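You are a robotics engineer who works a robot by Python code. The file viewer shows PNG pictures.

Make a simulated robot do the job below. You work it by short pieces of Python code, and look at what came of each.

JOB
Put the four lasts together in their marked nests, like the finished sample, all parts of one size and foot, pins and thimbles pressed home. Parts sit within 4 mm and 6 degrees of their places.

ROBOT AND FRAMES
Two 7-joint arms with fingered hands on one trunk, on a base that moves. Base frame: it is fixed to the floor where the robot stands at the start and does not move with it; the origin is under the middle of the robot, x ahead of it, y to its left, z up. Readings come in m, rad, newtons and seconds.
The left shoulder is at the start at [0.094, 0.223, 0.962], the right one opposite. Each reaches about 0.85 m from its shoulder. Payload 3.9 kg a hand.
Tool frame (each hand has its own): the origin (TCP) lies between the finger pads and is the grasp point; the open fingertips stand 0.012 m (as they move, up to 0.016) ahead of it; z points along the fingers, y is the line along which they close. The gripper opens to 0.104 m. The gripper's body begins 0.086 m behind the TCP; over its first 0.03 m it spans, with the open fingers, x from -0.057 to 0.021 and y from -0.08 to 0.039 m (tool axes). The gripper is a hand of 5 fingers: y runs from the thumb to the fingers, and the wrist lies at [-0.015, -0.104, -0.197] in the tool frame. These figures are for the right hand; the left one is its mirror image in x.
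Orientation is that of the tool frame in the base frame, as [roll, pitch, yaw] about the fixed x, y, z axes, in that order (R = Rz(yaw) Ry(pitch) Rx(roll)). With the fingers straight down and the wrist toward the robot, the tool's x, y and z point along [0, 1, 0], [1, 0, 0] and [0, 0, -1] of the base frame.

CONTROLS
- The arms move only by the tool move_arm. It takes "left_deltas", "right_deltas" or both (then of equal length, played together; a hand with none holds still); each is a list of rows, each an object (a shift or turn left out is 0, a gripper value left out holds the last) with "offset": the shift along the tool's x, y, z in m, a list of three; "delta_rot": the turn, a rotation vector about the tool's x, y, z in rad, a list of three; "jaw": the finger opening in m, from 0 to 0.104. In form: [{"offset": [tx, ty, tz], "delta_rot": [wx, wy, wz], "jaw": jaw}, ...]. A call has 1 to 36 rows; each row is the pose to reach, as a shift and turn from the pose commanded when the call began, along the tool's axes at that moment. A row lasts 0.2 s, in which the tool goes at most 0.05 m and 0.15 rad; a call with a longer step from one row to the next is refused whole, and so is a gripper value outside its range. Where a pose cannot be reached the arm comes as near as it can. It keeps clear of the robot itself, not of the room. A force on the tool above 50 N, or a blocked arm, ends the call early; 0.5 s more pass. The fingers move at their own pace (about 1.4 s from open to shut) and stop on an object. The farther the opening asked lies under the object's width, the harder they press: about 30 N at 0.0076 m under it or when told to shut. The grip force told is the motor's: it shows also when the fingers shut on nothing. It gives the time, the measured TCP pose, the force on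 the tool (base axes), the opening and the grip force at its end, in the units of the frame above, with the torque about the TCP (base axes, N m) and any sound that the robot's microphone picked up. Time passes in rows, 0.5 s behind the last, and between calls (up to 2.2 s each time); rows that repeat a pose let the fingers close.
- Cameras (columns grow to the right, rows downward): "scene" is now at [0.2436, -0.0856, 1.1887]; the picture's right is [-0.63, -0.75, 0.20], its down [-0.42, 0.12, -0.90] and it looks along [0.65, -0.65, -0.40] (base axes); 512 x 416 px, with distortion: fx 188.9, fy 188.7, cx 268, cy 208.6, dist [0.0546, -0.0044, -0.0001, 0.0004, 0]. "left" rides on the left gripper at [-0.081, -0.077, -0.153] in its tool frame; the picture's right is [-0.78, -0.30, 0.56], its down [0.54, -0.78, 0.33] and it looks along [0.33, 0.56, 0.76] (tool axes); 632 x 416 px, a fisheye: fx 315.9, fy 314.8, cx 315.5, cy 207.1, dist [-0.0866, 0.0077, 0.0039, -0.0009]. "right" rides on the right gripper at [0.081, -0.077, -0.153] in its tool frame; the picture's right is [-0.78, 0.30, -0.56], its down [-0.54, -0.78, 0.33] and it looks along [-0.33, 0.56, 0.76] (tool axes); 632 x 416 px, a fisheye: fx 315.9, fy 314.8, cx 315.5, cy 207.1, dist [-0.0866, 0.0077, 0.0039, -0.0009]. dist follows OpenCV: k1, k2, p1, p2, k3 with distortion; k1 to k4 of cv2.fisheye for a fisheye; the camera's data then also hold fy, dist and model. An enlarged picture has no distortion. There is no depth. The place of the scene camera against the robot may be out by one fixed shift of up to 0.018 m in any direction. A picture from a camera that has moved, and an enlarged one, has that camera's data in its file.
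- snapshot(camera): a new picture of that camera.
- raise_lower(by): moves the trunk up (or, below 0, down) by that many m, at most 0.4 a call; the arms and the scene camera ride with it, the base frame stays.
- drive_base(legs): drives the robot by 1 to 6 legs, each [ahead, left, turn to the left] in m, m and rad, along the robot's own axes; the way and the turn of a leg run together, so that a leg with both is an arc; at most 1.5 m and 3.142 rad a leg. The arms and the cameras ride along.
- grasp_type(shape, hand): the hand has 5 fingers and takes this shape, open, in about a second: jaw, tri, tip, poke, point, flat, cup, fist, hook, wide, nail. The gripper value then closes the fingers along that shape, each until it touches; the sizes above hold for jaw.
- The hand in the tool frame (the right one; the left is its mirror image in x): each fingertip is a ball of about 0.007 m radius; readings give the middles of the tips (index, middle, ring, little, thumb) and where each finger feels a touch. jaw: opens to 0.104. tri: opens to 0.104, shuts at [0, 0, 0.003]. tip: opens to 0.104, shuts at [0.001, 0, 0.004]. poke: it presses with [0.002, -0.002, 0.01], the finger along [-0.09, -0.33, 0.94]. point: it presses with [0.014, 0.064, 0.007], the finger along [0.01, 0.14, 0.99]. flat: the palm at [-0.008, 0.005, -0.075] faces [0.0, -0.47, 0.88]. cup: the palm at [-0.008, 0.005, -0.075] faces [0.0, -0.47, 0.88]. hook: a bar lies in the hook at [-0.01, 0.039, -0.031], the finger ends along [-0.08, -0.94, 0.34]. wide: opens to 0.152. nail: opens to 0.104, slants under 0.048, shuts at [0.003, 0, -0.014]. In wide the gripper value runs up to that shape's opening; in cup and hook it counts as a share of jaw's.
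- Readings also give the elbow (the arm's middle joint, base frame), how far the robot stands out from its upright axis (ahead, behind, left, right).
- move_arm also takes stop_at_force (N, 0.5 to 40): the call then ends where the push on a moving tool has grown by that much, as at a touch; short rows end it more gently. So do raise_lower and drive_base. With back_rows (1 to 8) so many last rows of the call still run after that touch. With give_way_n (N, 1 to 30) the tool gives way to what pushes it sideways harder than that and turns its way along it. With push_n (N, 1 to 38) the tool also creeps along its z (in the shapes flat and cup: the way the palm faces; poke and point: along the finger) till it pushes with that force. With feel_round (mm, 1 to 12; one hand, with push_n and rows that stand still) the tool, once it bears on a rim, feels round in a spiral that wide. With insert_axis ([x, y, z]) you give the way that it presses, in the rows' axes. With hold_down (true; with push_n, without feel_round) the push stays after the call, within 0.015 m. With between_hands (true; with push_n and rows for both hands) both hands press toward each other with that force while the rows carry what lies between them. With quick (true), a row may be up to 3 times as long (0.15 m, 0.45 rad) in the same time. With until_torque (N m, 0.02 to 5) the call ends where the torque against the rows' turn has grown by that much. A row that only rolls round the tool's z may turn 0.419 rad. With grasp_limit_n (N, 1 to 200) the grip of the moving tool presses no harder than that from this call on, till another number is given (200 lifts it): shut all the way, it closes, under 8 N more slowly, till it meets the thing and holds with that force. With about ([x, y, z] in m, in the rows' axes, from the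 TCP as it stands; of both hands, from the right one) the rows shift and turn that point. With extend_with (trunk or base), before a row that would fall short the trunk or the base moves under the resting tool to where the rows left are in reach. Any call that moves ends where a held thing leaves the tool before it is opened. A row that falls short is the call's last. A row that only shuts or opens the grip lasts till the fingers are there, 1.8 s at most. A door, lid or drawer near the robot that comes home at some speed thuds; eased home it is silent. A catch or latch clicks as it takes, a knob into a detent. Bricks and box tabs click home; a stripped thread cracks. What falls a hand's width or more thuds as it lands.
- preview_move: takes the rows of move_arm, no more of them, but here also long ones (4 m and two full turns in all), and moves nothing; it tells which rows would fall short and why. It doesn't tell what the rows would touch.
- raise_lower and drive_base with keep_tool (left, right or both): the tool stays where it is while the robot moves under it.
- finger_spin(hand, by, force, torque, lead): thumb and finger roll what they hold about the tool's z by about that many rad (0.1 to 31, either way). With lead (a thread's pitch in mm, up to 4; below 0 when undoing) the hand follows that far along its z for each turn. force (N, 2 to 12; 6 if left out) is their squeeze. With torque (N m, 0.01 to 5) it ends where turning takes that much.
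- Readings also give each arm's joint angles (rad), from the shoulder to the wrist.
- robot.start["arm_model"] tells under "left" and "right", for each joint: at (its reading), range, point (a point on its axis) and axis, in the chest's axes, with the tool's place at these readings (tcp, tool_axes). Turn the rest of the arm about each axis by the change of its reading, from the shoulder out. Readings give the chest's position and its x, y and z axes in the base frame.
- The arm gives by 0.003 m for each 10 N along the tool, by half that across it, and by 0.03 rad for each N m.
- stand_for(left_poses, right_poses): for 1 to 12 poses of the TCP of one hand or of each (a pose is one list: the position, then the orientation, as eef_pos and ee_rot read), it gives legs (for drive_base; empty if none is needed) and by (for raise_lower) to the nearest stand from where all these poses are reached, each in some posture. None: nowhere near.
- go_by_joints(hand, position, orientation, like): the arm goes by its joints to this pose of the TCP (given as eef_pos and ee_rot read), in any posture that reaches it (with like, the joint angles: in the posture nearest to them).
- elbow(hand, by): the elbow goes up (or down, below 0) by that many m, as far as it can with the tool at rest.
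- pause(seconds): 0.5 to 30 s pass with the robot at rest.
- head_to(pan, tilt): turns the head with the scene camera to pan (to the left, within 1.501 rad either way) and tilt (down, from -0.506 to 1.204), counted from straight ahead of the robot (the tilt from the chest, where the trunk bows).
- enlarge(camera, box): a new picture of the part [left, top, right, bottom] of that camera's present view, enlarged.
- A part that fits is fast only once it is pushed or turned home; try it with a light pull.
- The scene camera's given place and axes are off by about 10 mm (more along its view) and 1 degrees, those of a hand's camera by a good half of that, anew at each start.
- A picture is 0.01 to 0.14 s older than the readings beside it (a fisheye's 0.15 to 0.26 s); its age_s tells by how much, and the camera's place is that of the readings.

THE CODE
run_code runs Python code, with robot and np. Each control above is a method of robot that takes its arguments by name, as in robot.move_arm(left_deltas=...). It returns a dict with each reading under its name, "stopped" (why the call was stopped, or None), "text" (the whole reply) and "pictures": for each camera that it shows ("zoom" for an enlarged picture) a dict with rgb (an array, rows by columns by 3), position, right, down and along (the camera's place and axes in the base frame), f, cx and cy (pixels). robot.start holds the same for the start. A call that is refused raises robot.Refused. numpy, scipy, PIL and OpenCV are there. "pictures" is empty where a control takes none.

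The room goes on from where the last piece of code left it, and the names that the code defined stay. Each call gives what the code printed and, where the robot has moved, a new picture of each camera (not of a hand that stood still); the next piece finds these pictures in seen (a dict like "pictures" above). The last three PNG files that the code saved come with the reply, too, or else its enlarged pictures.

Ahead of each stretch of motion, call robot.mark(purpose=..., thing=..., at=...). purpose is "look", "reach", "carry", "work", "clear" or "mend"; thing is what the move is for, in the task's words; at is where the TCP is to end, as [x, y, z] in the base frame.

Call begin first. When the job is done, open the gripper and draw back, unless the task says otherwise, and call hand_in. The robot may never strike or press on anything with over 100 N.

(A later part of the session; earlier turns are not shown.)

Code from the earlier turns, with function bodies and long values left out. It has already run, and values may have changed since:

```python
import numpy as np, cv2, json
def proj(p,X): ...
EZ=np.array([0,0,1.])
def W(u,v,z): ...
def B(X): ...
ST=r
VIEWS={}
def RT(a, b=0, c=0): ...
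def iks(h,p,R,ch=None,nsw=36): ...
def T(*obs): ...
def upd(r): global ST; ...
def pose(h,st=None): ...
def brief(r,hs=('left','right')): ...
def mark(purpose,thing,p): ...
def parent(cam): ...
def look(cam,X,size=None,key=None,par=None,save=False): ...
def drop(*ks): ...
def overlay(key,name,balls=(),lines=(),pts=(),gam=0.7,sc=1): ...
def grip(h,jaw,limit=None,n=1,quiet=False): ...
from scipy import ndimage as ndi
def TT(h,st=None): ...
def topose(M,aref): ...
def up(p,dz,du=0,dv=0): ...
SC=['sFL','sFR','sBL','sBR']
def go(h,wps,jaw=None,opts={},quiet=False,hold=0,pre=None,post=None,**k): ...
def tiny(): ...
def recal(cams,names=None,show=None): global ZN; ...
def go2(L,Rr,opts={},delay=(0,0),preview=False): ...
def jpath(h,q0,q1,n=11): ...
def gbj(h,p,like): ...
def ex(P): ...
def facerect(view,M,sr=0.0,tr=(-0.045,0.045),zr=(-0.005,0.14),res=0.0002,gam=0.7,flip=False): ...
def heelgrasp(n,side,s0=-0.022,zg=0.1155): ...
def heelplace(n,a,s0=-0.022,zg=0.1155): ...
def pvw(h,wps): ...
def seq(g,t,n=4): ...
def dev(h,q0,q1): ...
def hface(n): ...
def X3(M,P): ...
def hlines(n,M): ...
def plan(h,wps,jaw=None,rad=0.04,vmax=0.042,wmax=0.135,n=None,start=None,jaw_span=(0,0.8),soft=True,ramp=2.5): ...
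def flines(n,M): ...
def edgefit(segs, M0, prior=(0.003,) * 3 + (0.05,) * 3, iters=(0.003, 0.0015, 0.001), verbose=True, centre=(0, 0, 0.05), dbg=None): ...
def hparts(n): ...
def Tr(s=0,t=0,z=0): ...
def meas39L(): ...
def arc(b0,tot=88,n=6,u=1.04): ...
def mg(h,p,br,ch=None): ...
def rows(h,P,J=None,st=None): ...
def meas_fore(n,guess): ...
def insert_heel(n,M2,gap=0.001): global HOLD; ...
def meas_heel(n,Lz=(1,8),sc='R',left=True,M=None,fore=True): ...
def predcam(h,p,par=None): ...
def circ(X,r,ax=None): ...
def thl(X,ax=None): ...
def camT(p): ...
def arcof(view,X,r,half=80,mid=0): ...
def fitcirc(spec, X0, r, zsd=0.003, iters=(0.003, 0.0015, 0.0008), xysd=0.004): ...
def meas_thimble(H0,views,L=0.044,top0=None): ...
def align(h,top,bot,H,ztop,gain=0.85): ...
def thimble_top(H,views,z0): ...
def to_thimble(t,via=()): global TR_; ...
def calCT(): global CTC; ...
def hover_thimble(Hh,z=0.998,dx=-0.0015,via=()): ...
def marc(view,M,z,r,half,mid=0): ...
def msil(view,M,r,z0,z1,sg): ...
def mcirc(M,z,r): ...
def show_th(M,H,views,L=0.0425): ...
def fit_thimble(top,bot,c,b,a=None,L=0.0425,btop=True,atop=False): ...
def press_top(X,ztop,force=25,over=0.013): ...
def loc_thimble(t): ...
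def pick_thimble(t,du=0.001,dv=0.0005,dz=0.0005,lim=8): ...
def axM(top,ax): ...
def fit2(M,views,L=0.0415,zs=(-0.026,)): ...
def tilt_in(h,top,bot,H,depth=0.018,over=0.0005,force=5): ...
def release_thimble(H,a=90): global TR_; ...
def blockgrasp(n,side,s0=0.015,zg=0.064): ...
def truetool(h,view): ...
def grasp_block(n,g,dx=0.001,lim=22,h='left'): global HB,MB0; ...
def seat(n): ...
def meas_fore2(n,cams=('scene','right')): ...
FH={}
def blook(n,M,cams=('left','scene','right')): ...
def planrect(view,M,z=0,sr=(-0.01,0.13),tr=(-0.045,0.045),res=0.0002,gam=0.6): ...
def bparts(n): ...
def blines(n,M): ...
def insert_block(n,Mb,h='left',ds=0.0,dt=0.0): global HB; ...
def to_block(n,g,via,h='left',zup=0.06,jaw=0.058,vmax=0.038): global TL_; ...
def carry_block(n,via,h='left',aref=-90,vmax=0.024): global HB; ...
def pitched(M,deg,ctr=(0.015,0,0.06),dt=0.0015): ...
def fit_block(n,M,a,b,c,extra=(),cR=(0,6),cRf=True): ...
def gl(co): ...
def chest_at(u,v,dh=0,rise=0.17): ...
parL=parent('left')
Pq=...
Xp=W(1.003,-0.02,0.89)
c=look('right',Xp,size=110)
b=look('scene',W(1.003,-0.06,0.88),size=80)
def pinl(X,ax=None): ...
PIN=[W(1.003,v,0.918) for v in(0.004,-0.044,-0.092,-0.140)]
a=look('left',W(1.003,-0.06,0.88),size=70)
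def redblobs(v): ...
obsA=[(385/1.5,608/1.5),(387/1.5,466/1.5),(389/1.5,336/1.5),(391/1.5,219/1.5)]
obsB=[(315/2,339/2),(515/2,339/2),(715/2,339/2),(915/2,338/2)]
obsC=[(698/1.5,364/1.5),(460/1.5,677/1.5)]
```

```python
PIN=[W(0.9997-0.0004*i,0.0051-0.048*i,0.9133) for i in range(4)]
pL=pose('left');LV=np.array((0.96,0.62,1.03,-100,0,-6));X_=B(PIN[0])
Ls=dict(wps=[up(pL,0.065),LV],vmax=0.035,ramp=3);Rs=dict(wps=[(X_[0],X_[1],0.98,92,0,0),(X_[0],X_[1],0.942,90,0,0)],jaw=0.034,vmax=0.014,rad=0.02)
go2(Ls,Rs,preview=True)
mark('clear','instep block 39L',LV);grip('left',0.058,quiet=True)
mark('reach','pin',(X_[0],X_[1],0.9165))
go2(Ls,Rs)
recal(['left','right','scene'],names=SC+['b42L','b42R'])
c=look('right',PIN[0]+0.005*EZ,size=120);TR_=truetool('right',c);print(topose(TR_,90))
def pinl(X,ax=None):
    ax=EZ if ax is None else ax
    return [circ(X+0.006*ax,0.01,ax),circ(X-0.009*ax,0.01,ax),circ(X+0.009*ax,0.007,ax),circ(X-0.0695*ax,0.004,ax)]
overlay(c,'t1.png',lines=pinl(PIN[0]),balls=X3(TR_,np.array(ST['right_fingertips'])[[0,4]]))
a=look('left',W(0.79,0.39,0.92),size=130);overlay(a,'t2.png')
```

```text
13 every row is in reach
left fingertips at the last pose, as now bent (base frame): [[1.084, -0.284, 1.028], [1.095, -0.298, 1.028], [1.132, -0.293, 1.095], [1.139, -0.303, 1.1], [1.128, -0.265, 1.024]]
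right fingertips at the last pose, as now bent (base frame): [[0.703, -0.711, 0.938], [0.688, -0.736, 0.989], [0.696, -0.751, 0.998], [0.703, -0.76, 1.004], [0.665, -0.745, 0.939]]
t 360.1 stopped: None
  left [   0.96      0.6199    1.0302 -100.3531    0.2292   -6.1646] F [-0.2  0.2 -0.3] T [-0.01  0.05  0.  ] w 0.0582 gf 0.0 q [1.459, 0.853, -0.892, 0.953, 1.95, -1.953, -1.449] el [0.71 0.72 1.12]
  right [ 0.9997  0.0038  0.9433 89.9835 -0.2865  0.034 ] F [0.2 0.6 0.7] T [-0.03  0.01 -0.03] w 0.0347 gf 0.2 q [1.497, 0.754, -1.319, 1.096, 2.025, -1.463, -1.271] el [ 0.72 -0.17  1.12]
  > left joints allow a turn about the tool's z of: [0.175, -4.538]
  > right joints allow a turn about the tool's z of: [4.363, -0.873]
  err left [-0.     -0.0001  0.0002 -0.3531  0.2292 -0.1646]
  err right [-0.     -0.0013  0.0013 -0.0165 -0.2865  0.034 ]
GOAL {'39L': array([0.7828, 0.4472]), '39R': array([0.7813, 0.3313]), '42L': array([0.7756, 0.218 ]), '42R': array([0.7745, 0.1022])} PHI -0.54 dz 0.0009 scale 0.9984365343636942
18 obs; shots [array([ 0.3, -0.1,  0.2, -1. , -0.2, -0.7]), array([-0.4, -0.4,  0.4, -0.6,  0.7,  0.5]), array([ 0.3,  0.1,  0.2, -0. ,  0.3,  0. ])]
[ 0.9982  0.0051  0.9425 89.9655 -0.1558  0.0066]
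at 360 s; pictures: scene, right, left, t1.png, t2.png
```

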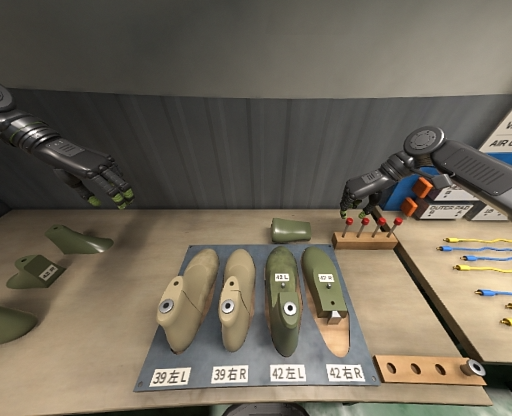

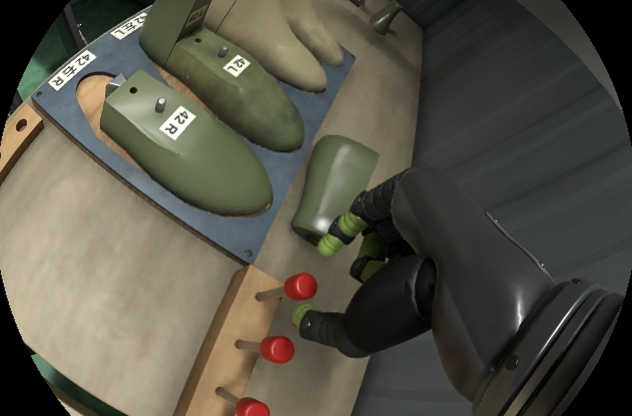

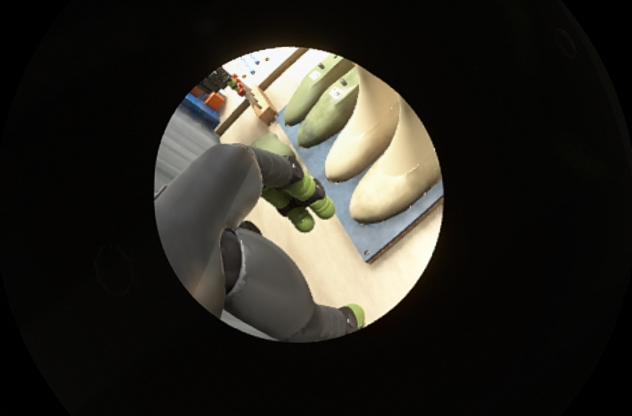

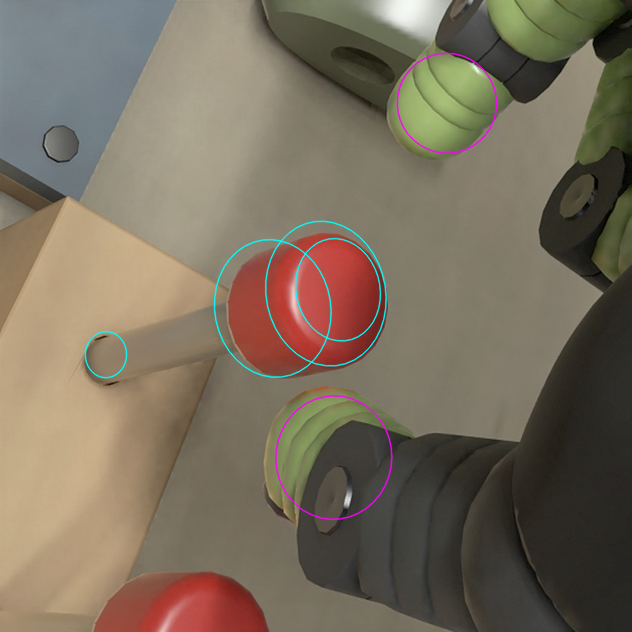

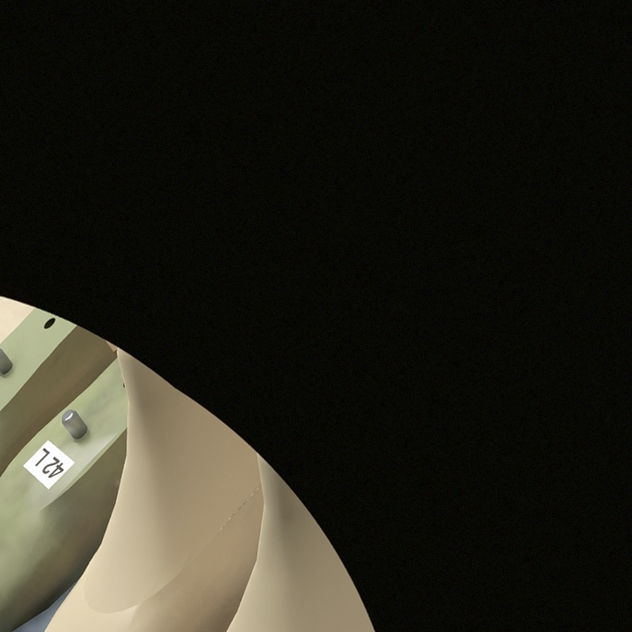

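```python
o=[x for x in iks('left',W(*pose('left')[:3]),RT(*pose('left')[3:]),None,72) if x[0][5]<0 and x[0][1]<1.57]
for x in sorted(o,key=lambda x:x[2][2])[::2]:print(x[0].round(2),x[2].round(2))
for k in [k for k in VIEWS if VIEWS[k]['cam']=='left' and VIEWS[k]['state']['clock']==ST['clock']]:drop(k)
```

```text
[ 1.42  0.82 -0.79  0.94  1.87 -1.99 -1.44] [0.71 0.71 1.11]
[ 1.51  0.87 -1.01  0.94  2.01 -1.92 -1.47] [0.71 0.72 1.13]
[ 1.62  0.9  -1.25  0.94  2.15 -1.84 -1.51] [0.7  0.73 1.15]
[ 1.74  0.91 -1.5   0.94  2.3  -1.78 -1.56] [0.7  0.73 1.17]
[ 1.86  0.91 -1.76  0.94  2.44 -1.72 -1.62] [0.69 0.73 1.19]
[ 1.98  0.89 -2.01  0.94  2.59 -1.67 -1.69] [0.69 0.73 1.21]
[ 2.08  0.85 -2.24  0.94  2.73 -1.64 -1.76] [0.69 0.72 1.23]
[ 2.04  0.1   2.15  0.94 -1.86 -2.   -2.52] [0.78 0.53 1.26]
[ 2.1   0.14  2.3   0.94 -2.   -1.92 -2.49] [0.77 0.55 1.28]
[ 2.16  0.2   2.45  0.94 -2.14 -1.85 -2.45] [0.76 0.56 1.29]
at 360 s; pictures: none, as the robot has not moved
```

```python
parL=parent('left');q0=np.array(ST['left_joint angles'])
for p in [(0.92,0.60,1.0,-97,0,0),(0.91,0.60,1.0,-100,0,0),(0.93,0.6,1.0,-100,8,0),(0.93,0.6,1.01,-95,10,0),(0.90,0.62,1.0,-98,0,0)]:
    o=[x for x in iks('left',W(*p[:3]),RT(*p[3:]),None,72) if x[0][5]<0];x=min(o,key=lambda x:np.abs(x[0]-q0).sum())
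    q_=predcam('left',p,parL);print(p,B(q_['position']),proj(q_,Pq).round(0).tolist(),x[0].round(2))
```

```text
(0.92, 0.6, 1.0, -97, 0, 0) [0.8531 0.6851 1.1572] [[381.0, 77.0], [354.0, 40.0], [335.0, 42.0], [310.0, 13.0], [300.0, 14.0], [313.0, 26.0], [297.0, -11.0]] [ 1.35  1.02 -0.94  1.35  1.98 -1.76 -1.26]
(0.91, 0.6, 1.0, -100, 0, 0) [0.8476 0.6885 1.1572] [[365.0, 86.0], [337.0, 50.0], [320.0, 52.0], [294.0, 25.0], [284.0, 25.0], [298.0, 36.0], [282.0, -0.0]] [ 1.34  1.03 -0.93  1.37  1.99 -1.78 -1.29]
(0.93, 0.6, 1.0, -100, 8, 0) [0.8468 0.6922 1.145 ] [[378.0, 61.0], [343.0, 28.0], [330.0, 33.0], [299.0, 9.0], [292.0, 11.0], [309.0, 22.0], [287.0, -12.0]] [ 1.31  1.05 -0.9   1.4   1.97 -1.68 -1.37]
(0.93, 0.6, 1.01, -95, 10, 0) [0.8341 0.685  1.1515] [[397.0, 58.0], [364.0, 25.0], [350.0, 25.0], [319.0, -0.0], [312.0, -0.0], [329.0, 9.0], [307.0, -26.0]] [ 1.29  1.09 -0.86  1.46  1.95 -1.62 -1.29]
(0.9, 0.62, 1.0, -98, 0, 0) [0.8346 0.7063 1.1572] [[354.0, 82.0], [326.0, 48.0], [314.0, 48.0], [289.0, 22.0], [283.0, 22.0], [298.0, 32.0], [282.0, -4.0]] [ 1.27  1.07 -0.85  1.39  1.98 -1.8  -1.28]
at 360 s; pictures: none, as the robot has not moved
```

```python
def loc_pin(i,c):
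    X=PIN[i].copy();Mp=np.eye(4);Mp[:3,3]=X
    segs=[(c,msil(c,Mp,0.0098,-0.008,0.005,s)) for s in(1,-1)]+[(c,marc(c,Mp,-0.0085,0.0098,70))]+[(c,msil(c,Mp,0.004,-0.03,-0.066,s)) for s in(1,-1)]+[(c,marc(c,Mp,0.0072,0.009,60,180))]
    Mp=edgefit(segs,Mp,prior=(0.002,0.002,0.0005,0.01,0.01,1e-4),iters=(0.002,0.001,0.0007),centre=(0,0,0),verbose=False);overlay(c,'t3.png',lines=pinl(Mp[:3,3],Mp[:3,2]));print('pin',B(Mp[:3,3]),B(Mp[:3,2]));return B(Mp[:3,3])
X_=loc_pin(0,c);tt=topose(TR_,90);d=X_+[0.001,0.001,0.0035]-tt[:3];print(d)
mark('reach','pin',X_)
go2(dict(wps=[(0.925,0.60,0.998,-100,6,0)],vmax=0.016,wmax=0.05),dict(wps=[pose('right')+np.r_[d,0,0,0]],vmax=0.01))
r=grip('right',0.0,limit=18)
c=look('right',PIN[0],size=120);overlay(c,'t1.png',lines=pinl(W(*X_)))
```

```text
pin [1.005  0.008  0.9052] [-0.0001 -0.0001  1.    ]
[ 0.0079  0.0039 -0.0337]
t 361.7 stopped: None
  left [  0.924    0.5989   0.9971 -99.8947   5.8442   0.2058] F [ 0.3  0.5 -0.4] T [0.03 0.   0.06] w 0.0582 gf 0.2 q [1.319, 1.049, -0.909, 1.4, 1.974, -1.709, -1.347] el [0.65 0.76 1.1 ]
  right [ 1.0077  0.008   0.9096 89.9835 -0.1719  0.034 ] F [-0.   0.7 -0.1] T [-0.01 -0.    0.01] w 0.0347 gf 0.1 q [1.45, 0.717, -1.316, 1.045, 2.005, -1.429, -1.314] el [ 0.72 -0.16  1.1 ]
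  > left joints allow a turn about the tool's z of: [1.745, -4.014]
  > right joints allow a turn about the tool's z of: [4.363, -0.873]
  err left [-0.001  -0.0011 -0.0009  0.1053 -0.1558  0.2058]
  err right [ 0.0001  0.0002  0.     -0.      0.1146  0.    ]
t 363.5 stopped: None
  right [ 1.0075  0.0074  0.9083 89.9835 -0.1719  0.1485] F [ 1.6 -0.3 -0.5] T [ 0.01  0.01 -0.01] w 0.0104 gf 10.1 q [1.449, 0.717, -1.318, 1.045, 2.004, -1.428, -1.314] el [ 0.72 -0.16  1.1 ]
  > left_mean force: [0.04, -0.05, 0.03]
  > right_mean force: [0.07, -0.38, 0.1]
  > right_touch: [[0.0031, 0.0071, 0.0007], -, -, -, [0.0022, -0.0095, -0.0003]]
  > right joints allow a turn about the tool's z of: [4.363, -0.873]
  tips [[0.0009, 0.0091, 0.0048], [-0.0078, -0.0029, -0.0522], [-0.0251, -0.007, -0.0596], [-0.036, -0.0071, -0.0653], [-0.0004, -0.0132, 0.0023]]
at 363 s; pictures: scene, right, left, t3.png, t1.png
```

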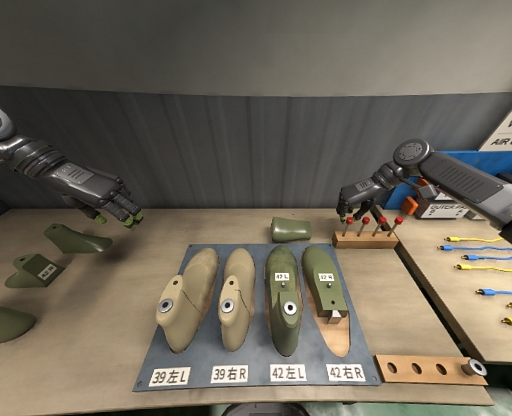

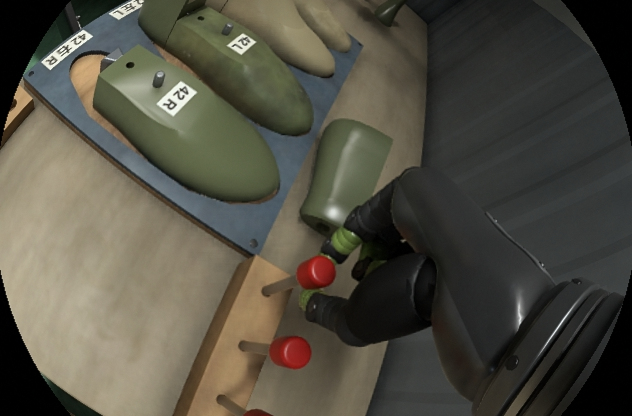

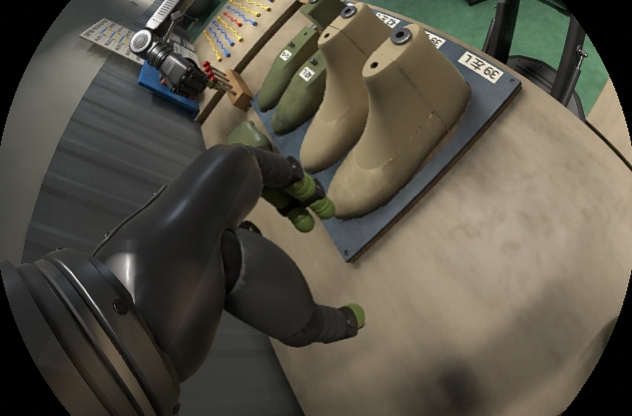

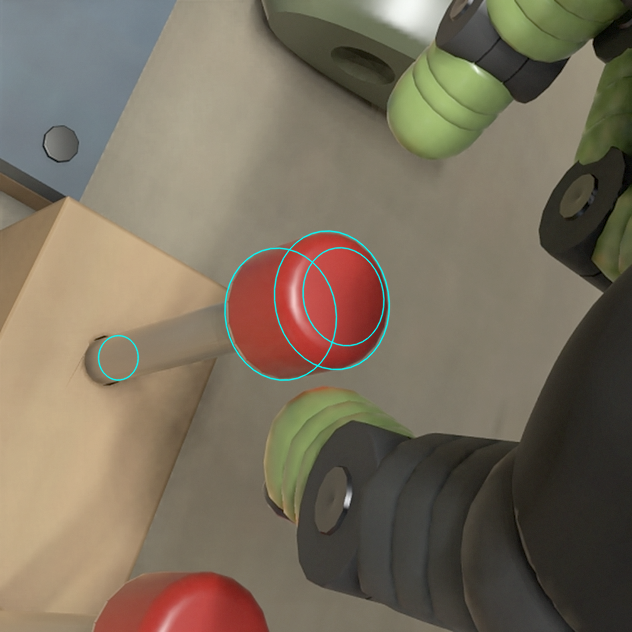

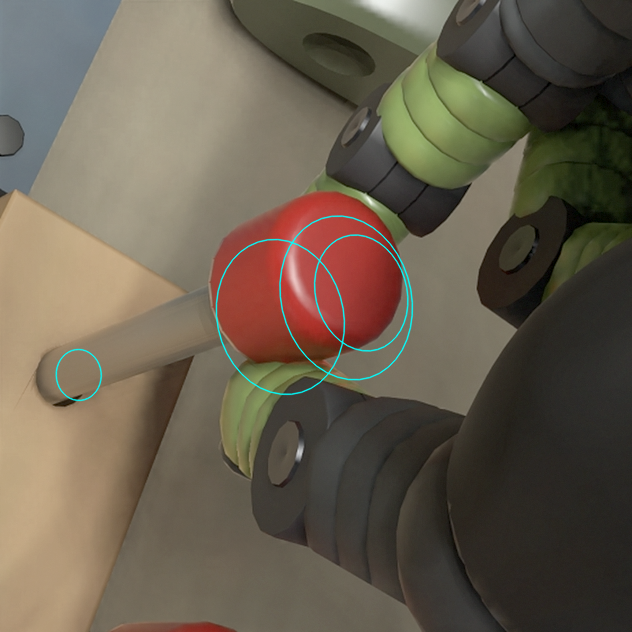

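```python
p=pose('right');mark('mend','pin',(1.0015,0.0052,0.9168))
tg=p+np.r_[-0.0048,-0.0035,0.0081,0,0,0]
R_=[{'jaw':0.031}]+rows('right',[(p+tg)/2,tg,tg])
r=upd(robot.move_arm(right_deltas=R_));brief(r,('right',))
c=look('right',PIN[0],size=120);b=look('scene',PIN[0],size=40);TR_=truetool('right',c)
overlay(c,'t1.png',lines=pinl(W(1.0012,0.0046,0.9133)),balls=X3(TR_,np.array(ST['right_fingertips'])[[0,4]]));overlay(b,'t2.png',lines=pinl(W(1.0012,0.0046,0.9133)))
print(topose(TR_,90))
```

```text
t 365.5 stopped: None
  right [ 1.0028  0.0045  0.9185 89.9835 -0.2865  0.034 ] F [-0.3 -0.5  0.5] T [ 0.02 -0.01  0.01] w 0.0306 gf 0.0 q [1.456, 0.742, -1.311, 1.079, 2.005, -1.436, -1.299] el [ 0.72 -0.17  1.1 ]
  > right joints allow a turn about the tool's z of: [4.363, -0.873]
[ 1.0013  0.0045  0.9169 89.9802 -0.1823 -0.0061]
at 365 s; pictures: scene, right, t1.png, t2.png
```

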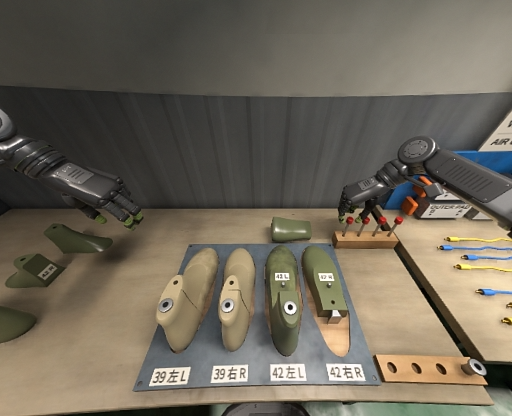

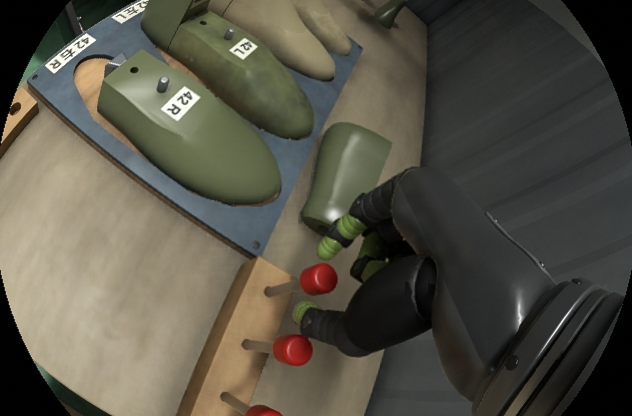

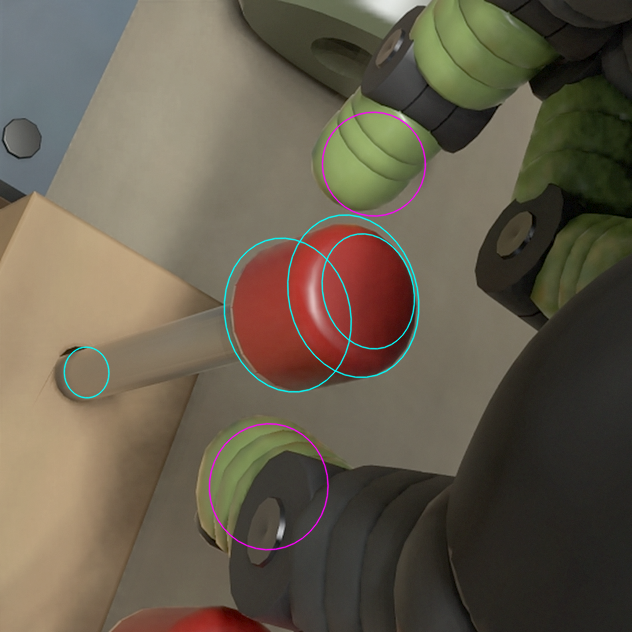

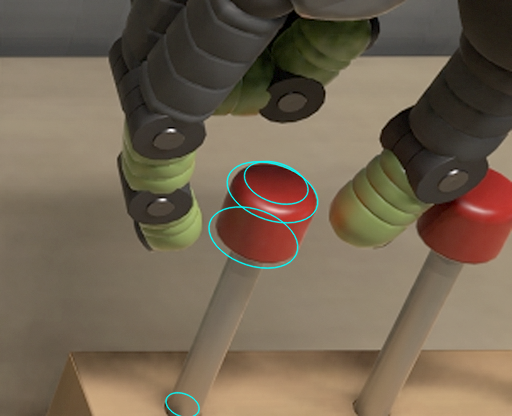

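```python
r=grip('right',0.0,limit=18)
p=pose('right');mark('carry','pin for last 39R',(0.796,0.332,1.06))
r=go('right',[up(p,0.052)],vmax=0.008,soft=False,ramp=4)
print(np.array(ST['right_fingertips'])[[0,4]])
X=X3(TT('right'),[0,0,0.06])[0];c=look('right',X,size=150);b=look('scene',X,size=70)
overlay(c,'t1.png');overlay(b,'t2.png',sc=1.5)
```

```text
t 367.0 stopped: None
  right [ 1.0027  0.0047  0.9184 89.9835 -0.1719  0.034 ] F [ 0.5 -0.2  0.3] T [0.03 0.   0.  ] w 0.0107 gf 18.3 q [1.456, 0.742, -1.309, 1.077, 2.007, -1.438, -1.299] el [ 0.72 -0.17  1.1 ]
  > left_mean force: [0.06, -0.23, 0.05]
  > right_mean force: [0.1, 0.08, 0.15]
  > right_touch: [[0.0006, 0.0064, 0.0044], -, -, -, [-0.0013, -0.0103, 0.0029]]
  > right joints allow a turn about the tool's z of: [4.363, -0.873]
  tips [[0.0012, 0.0106, 0.0041], [-0.008, -0.0028, -0.0533], [-0.0242, -0.007, -0.0609], [-0.0358, -0.0078, -0.0657], [-0.0006, -0.0163, 0.0032]]
t 369.6 stopped: None
  right [ 1.0026  0.0044  0.9701 89.9835 -0.2865  0.034 ] F [-0.5 -0.1 -0.7] T [-0.04  0.01  0.  ] w 0.01 gf 18.2 q [1.534, 0.738, -1.274, 1.075, 2.007, -1.524, -1.239] el [ 0.72 -0.17  1.12]
  > right_touch: [[0.0001, 0.0081, 0.0043], -, -, -, [-0.0006, -0.0103, 0.0027]]
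  > right joints allow a turn about the tool's z of: [4.189, -0.698]
  err [-0.0001 -0.0004 -0.0003  0.     -0.1146  0.    ] 10 rows
[[ 0.0012  0.0106  0.0041]
 [ 0.0004 -0.0147  0.0031]]
at 370 s; pictures: scene, right, t1.png, t2.png
```

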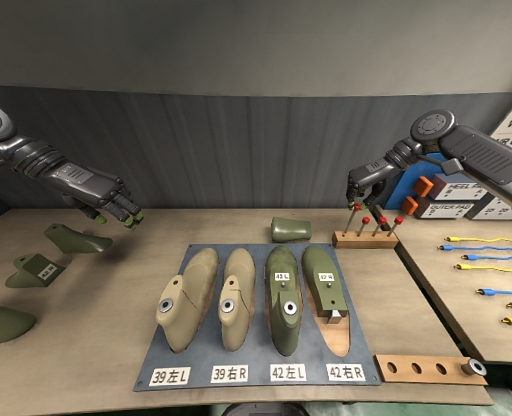

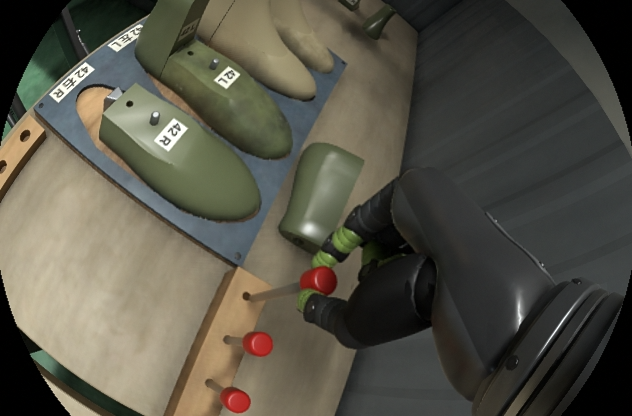

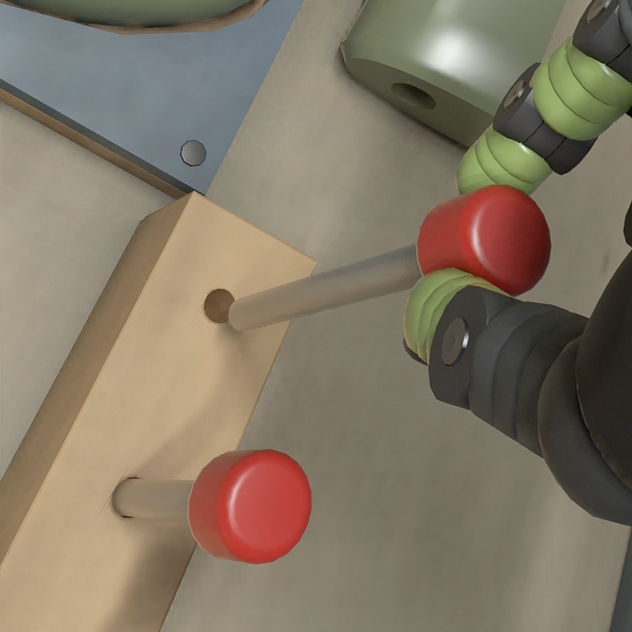

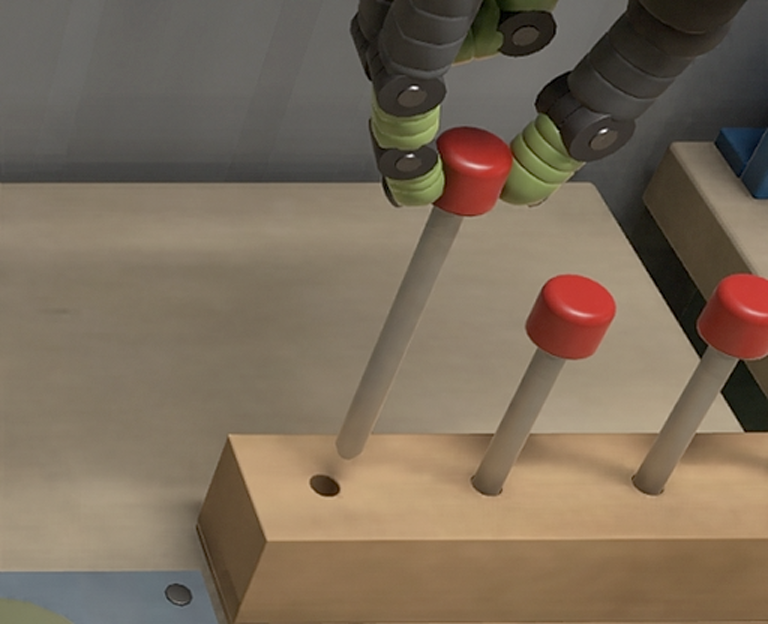

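```python
recal(['left','scene'],names=SC+['b42L','b42R'])
BH={}
for n in('39R','39L'):
    h0=X3(seat(n),bparts(n)['hc'])[0];vs=[look('scene',h0,size=36),look('left',h0,size=40)]
    BH[n]=fitcirc([(v,179,0) for v in vs],h0,0.0043,zsd=0.001,iters=(0.002,0.001,0.0006));print(n,B(BH[n]),B(FH[n][0]))
    if n=='39R':
        for i,v in enumerate(vs):overlay(v,'t%d.png'%(i+1),lines=[circ(BH[n],0.0043)])
Hb=B(BH['39R']);p=pose('right');wps=[up(p,0.07,-0.02),(0.88,0.18,1.075,90,0,0),(Hb[0]+0.01,Hb[1]-0.03,1.072,90,0,0),(Hb[0],Hb[1]+0.002,1.066,90,0,0)]
pvw('right',wps+[(Hb[0],Hb[1],0.96,90,0,0)])
```

```text
GOAL {'39L': array([0.7828, 0.4472]), '39R': array([0.7814, 0.3313]), '42L': array([0.7756, 0.218 ]), '42R': array([0.7745, 0.1021])} PHI -0.55 dz 0.0009 scale 0.9984082433982036
15 obs; shots [array([-0.1,  0.9,  0.1, -0.7,  1.4, -0.1]), array([ 0.2,  0.1,  0.1, -0. ,  0.3,  0.1])]
39R [0.7956 0.3316 0.9434] [0.7962 0.3317 0.8552]
39L [0.7997 0.4448 0.9433] [0.8002 0.4449 0.855 ]
every row is in reach
at 370 s; pictures: scene, t1.png, t2.png
```

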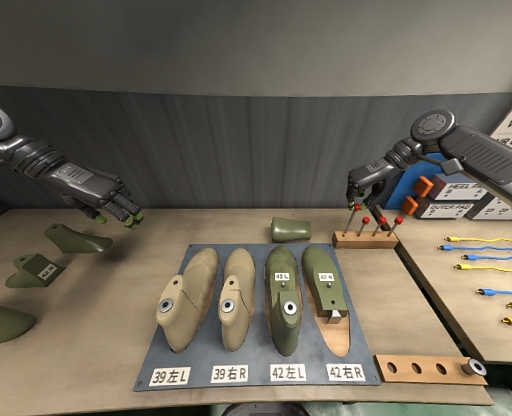

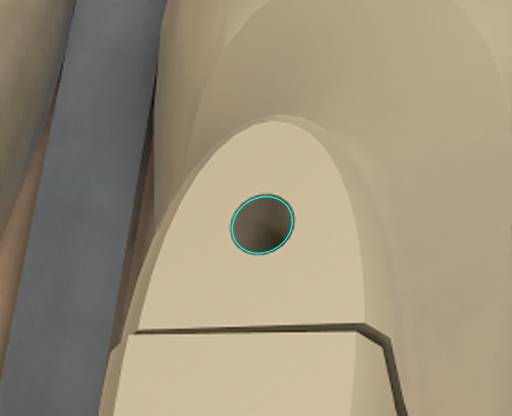

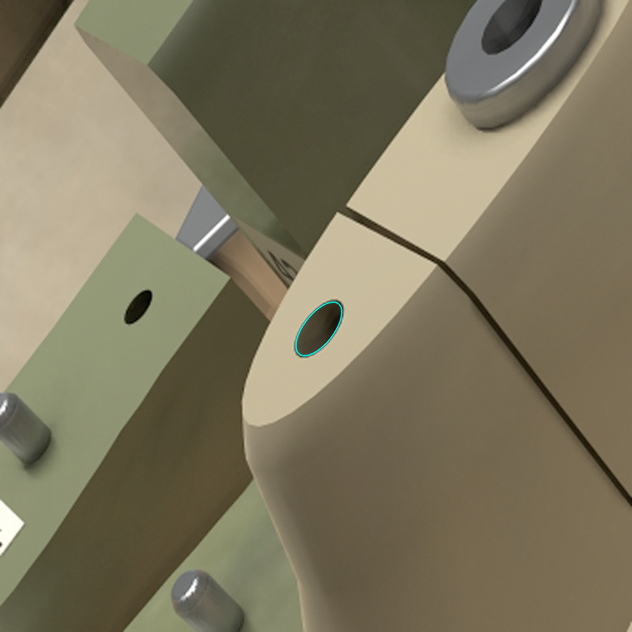

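```python
def pinlines(M,v):return [X3(M,msil(v,M,0.004,-0.009,-0.105,s)) for s in(1,-1)]+[mcirc(M,-0.009,0.0092),mcirc(M,0.006,0.0092),mcirc(M,-0.109,0.0025)]
def look_pin(Hx,M):
    X=Hx+0.03*EZ;vs=[look('right',X3(M,[0,0,-0.06])[0],size=170),look('scene',X3(M,[0,0,-0.07])[0],size=80),look('left',X,size=70)]
    for i,v in enumerate(vs):
        if v:overlay(v,'t%d.png'%(i+1),lines=pinlines(M,v)+[circ(Hx,0.0046)])
    return vs
r=go('right',wps,vmax=0.028,ramp=5,hold=1)
recal(['left','right','scene'],names=SC+['b42L','b42R'])
Mp=axM(X3(TT('right'),[0,-0.002,0.0035])[0],EZ);c,b,a=look_pin(BH['39R'],Mp)
```

```text
t 374.0 stopped: None
  right [ 0.7951  0.335   1.065  89.8689  0.2292 -0.2631] F [-0.   1.1 -0.5] T [-0.03  0.01 -0.01] w 0.0098 gf 17.7 q [1.808, 0.379, -1.368, 1.878, 1.841, -1.121, -0.047] el [ 0.78 -0.07  1.2 ]
  > right_touch: [[0.0003, 0.0067, 0.0034], -, -, -, [0.0004, -0.0105, 0.0036]]
  > right joints allow a turn about the tool's z of: [3.142, -2.793]
  err [-0.0005  0.0015 -0.001  -0.1311  0.2292 -0.2631] 22 rows
GOAL {'39L': array([0.7828, 0.4472]), '39R': array([0.7813, 0.3313]), '42L': array([0.7756, 0.218 ]), '42R': array([0.7745, 0.1021])} PHI -0.54 dz 0.0009 scale 0.9984380218529643
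31 obs; shots [array([-0.1,  0. ,  0.3, -0.9, -0.3,  1. ]), array([ 0.2, -0.5, -0.4, -0.9, -0.5,  0.1]), array([ 0.2,  0. ,  0.2, -0. ,  0.2,  0.1])]
at 374 s; pictures: scene, right, t1.png, t2.png, t3.png
```

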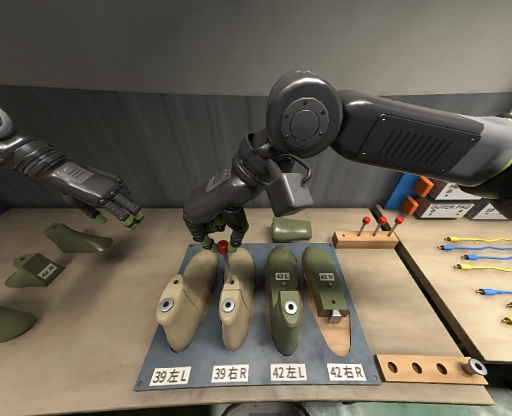

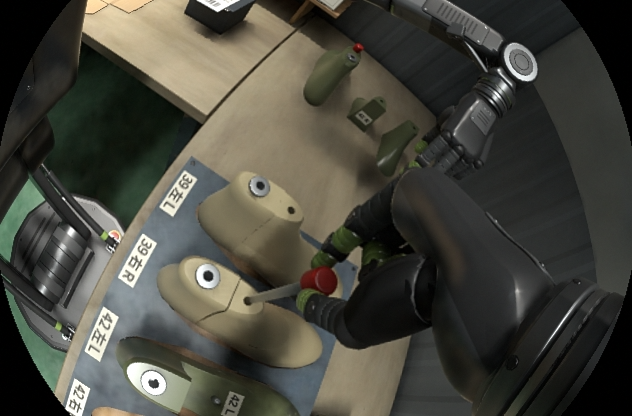

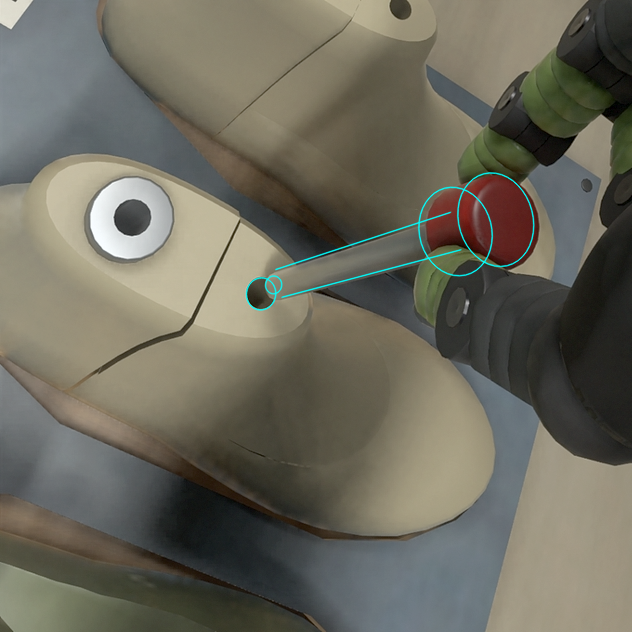

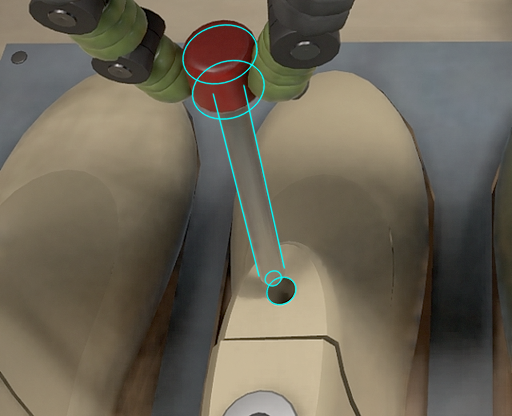

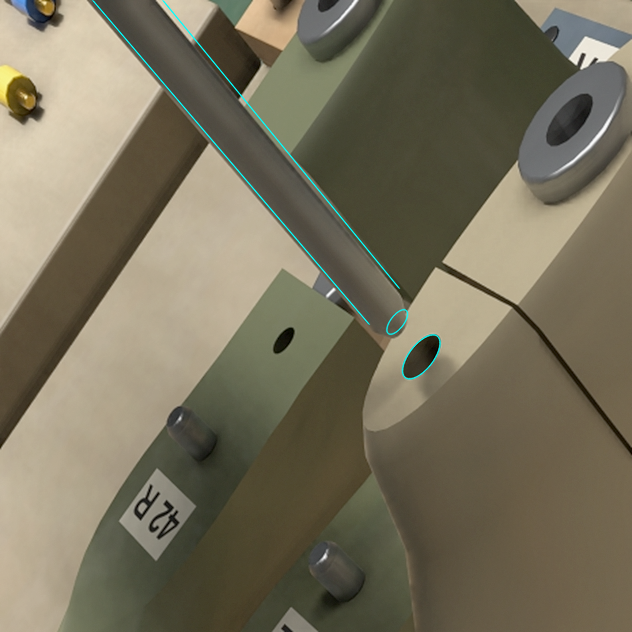

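```python
def fit_pin(M,vs,Hx):
    for it in range(2):
        segs=[]
        for v in vs:
            if not v:continue
            cam=VIEWS[v]['cam'];z0=-0.05 if cam=='left' else -0.025
            segs+=[(v,msil(v,M,0.004,z0,-0.102,s)) for s in(1,-1)]
            if cam=='scene':segs+=[(v,marc(v,M,-0.009,0.0092,50))]
        M=edgefit(segs,M,prior=(0.002,0.002,0.001,0.03,0.03,1e-4),iters=(0.003,0.0015,0.0008) if it==0 else(0.0007,),centre=(0,0,-0.05),verbose=it==1)
    top,bot=M[:3,3],X3(M,[0,0,-0.108])[0];print('top',B(top),'tip',B(bot),'tip-hole',B(bot-Hx),'axis',B(M[:3,2]))
    for i,v in enumerate(vs):
        if v:overlay(v,'t%d.png'%(i+1),lines=pinlines(M,v)+[circ(Hx,0.0046)])
    return M,top,bot
Mp,top,bot=fit_pin(Mp,[c,b,a],BH['39R'])
```

```text
fit [ 0.7964  0.3334  1.0626 47.0007  0.149   0.5254] sd [0.0002 0.0001 0.0006 0.0032 0.0063 0.0001]
   res [('v1070', 51, 0.21), ('v1070', 51, 0.1), ('v1071', 51, -0.14), ('v1071', 51, -0.13), ('v1071', 10, 0.0), ('v1072', 34, -0.02), ('v1072', 34, 0.15)]
top [0.7964 0.3334 1.0626] tip [0.7955 0.3329 0.9547] tip-hole [-0.0001  0.0013  0.0113] axis [0.0082 0.0049 1.    ]
at 374 s; pictures: t1.png, t2.png, t3.png
```

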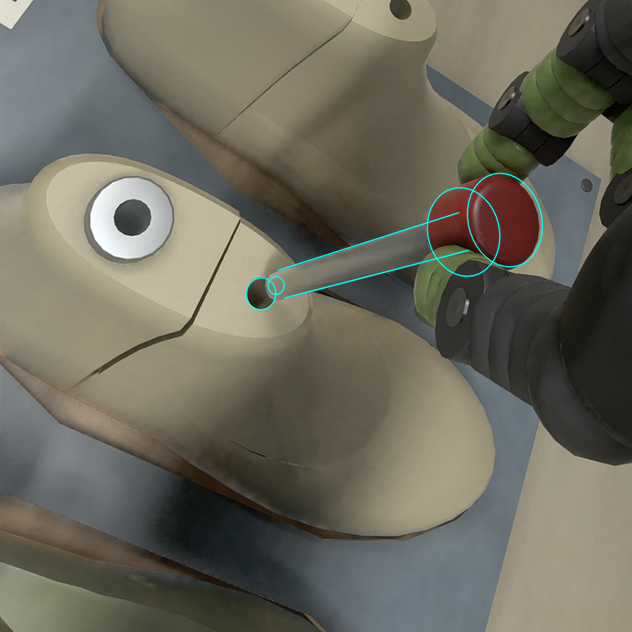

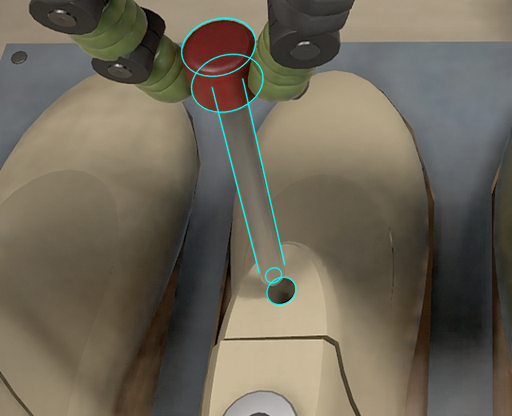

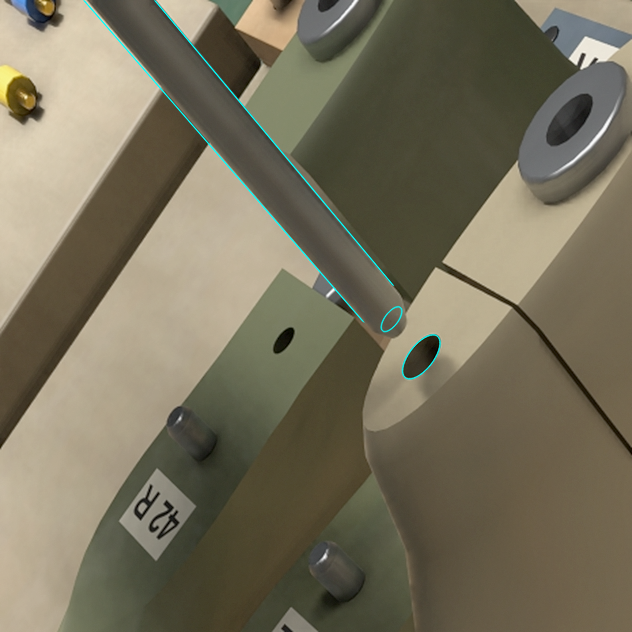

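```python
def insert_pin(n,top,bot,zend=0.9545,force=6):
    p=pose('right');t0=align('right',top,bot,BH[n],top[2]-0.003,gain=0.8);D=top[2]-0.003-zend;print(t0-p)
    zs=[0,0.002,0.005,0.008,0.011,0.015];zs+=list(np.linspace(0.015,D,int(np.ceil((D-0.015)/0.0049))+1)[1:])
    mark('work','pin into last '+n,up(t0,-D))
    r=upd(robot.move_arm(right_deltas=rows('right',[(p+t0)/2]+[up(t0,-z) for z in zs]),stop_at_force=force));brief(r,('right',));print('head centre z about',top[2]+pose('right')[2]-p[2])
    X=X3(TT('right'),[0,0,0.02])[0]
    for i,v in enumerate([look('right',X,size=130),look('scene',X,size=60),look('left',BH[n]+0.015*EZ,size=60)]):
        if v:overlay(v,'t%d.png'%(i+1))
    return r
r=insert_pin('39R',top,bot)
```

```text
[-0.0006 -0.0018 -0.003   0.0002 -0.3733 -0.227 ]
t 378.0 stopped: stopped in row 17 (right hand): the force on the tool changed by as much as was asked; the commanded pose now lies on the row's line, as far along as the tool got
  right [ 0.7942  0.3333  1.0097 89.9262 -0.2292 -0.2631] F [-0.1 -0.1 -4. ] T [ 0.06 -0.    0.02] w 0.0098 gf 18.1 q [1.721, 0.401, -1.447, 1.944, 1.719, -1.035, -0.033] el [ 0.78 -0.07  1.17]
  > right_touch: [[0.0, 0.0075, 0.0044], -, -, -, [-0.0003, -0.011, 0.0021]]
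  > right joints allow a turn about the tool's z of: [2.967, -2.967]
  > stopped in row 17 (right hand): the force on the tool changed by as much as was asked; the commanded pose now lies on the row's line, as far along as the tool got
head centre z about 1.0073475718083347
at 378 s; pictures: scene, right, t1.png, t2.png, t3.png
```

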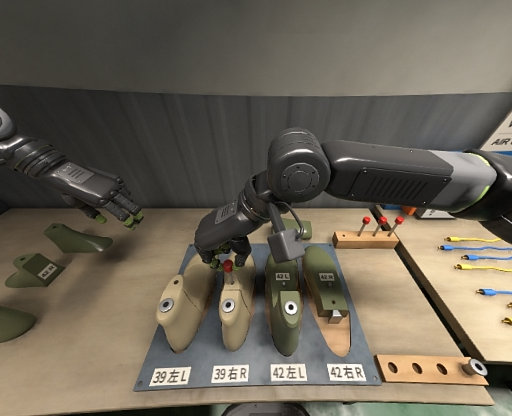

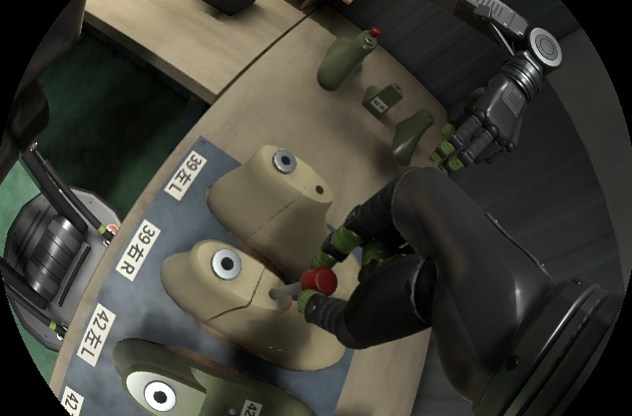

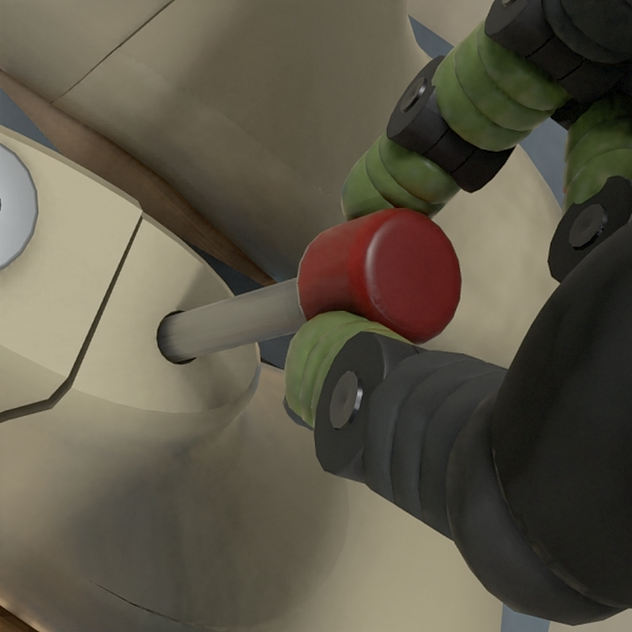

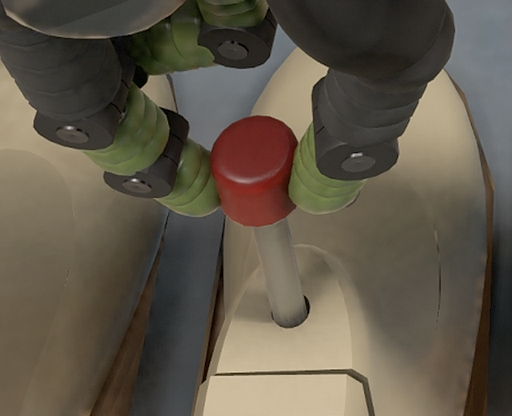

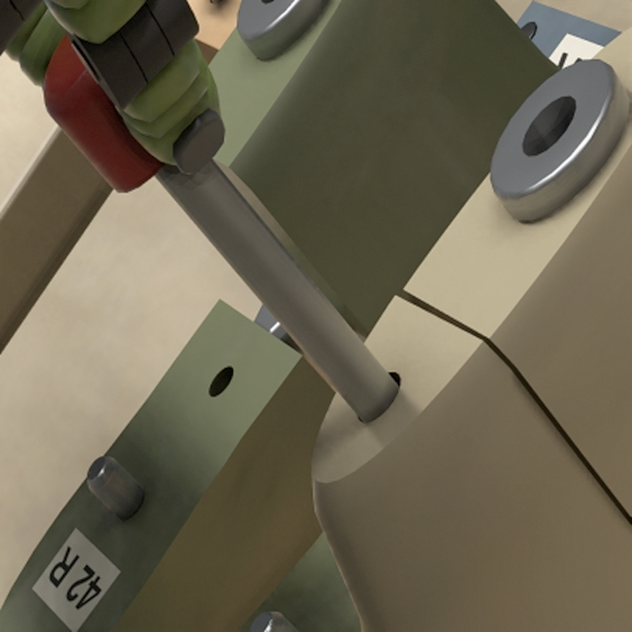

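```python
r=upd(robot.move_arm(right_deltas=[{'jaw':0.028},{'jaw':0.028}]));brief(r,('right',))
X=BH['39R']+0.03*EZ
for i,v in enumerate([look('right',X,size=130),look('scene',X,size=60),look('left',X,size=70)]):
    if v:overlay(v,'t%d.png'%(i+1))
```

```text
t 380.1 stopped: None
  right [ 0.7942  0.3333  1.0098 89.9262 -0.3438 -0.2631] F [ 0.1 -0.8 -1.3] T [-0.01  0.02  0.01] w 0.0302 gf 0.0 q [1.721, 0.401, -1.447, 1.944, 1.717, -1.035, -0.033] el [ 0.78 -0.07  1.17]
  > left_mean force: [-0.04, 0.03, 0.0]
  > right_mean force: [-0.1, 0.07, -0.13]
  > right joints allow a turn about the tool's z of: [2.967, -2.967]
at 380 s; pictures: scene, right, t1.png, t2.png, t3.png
```

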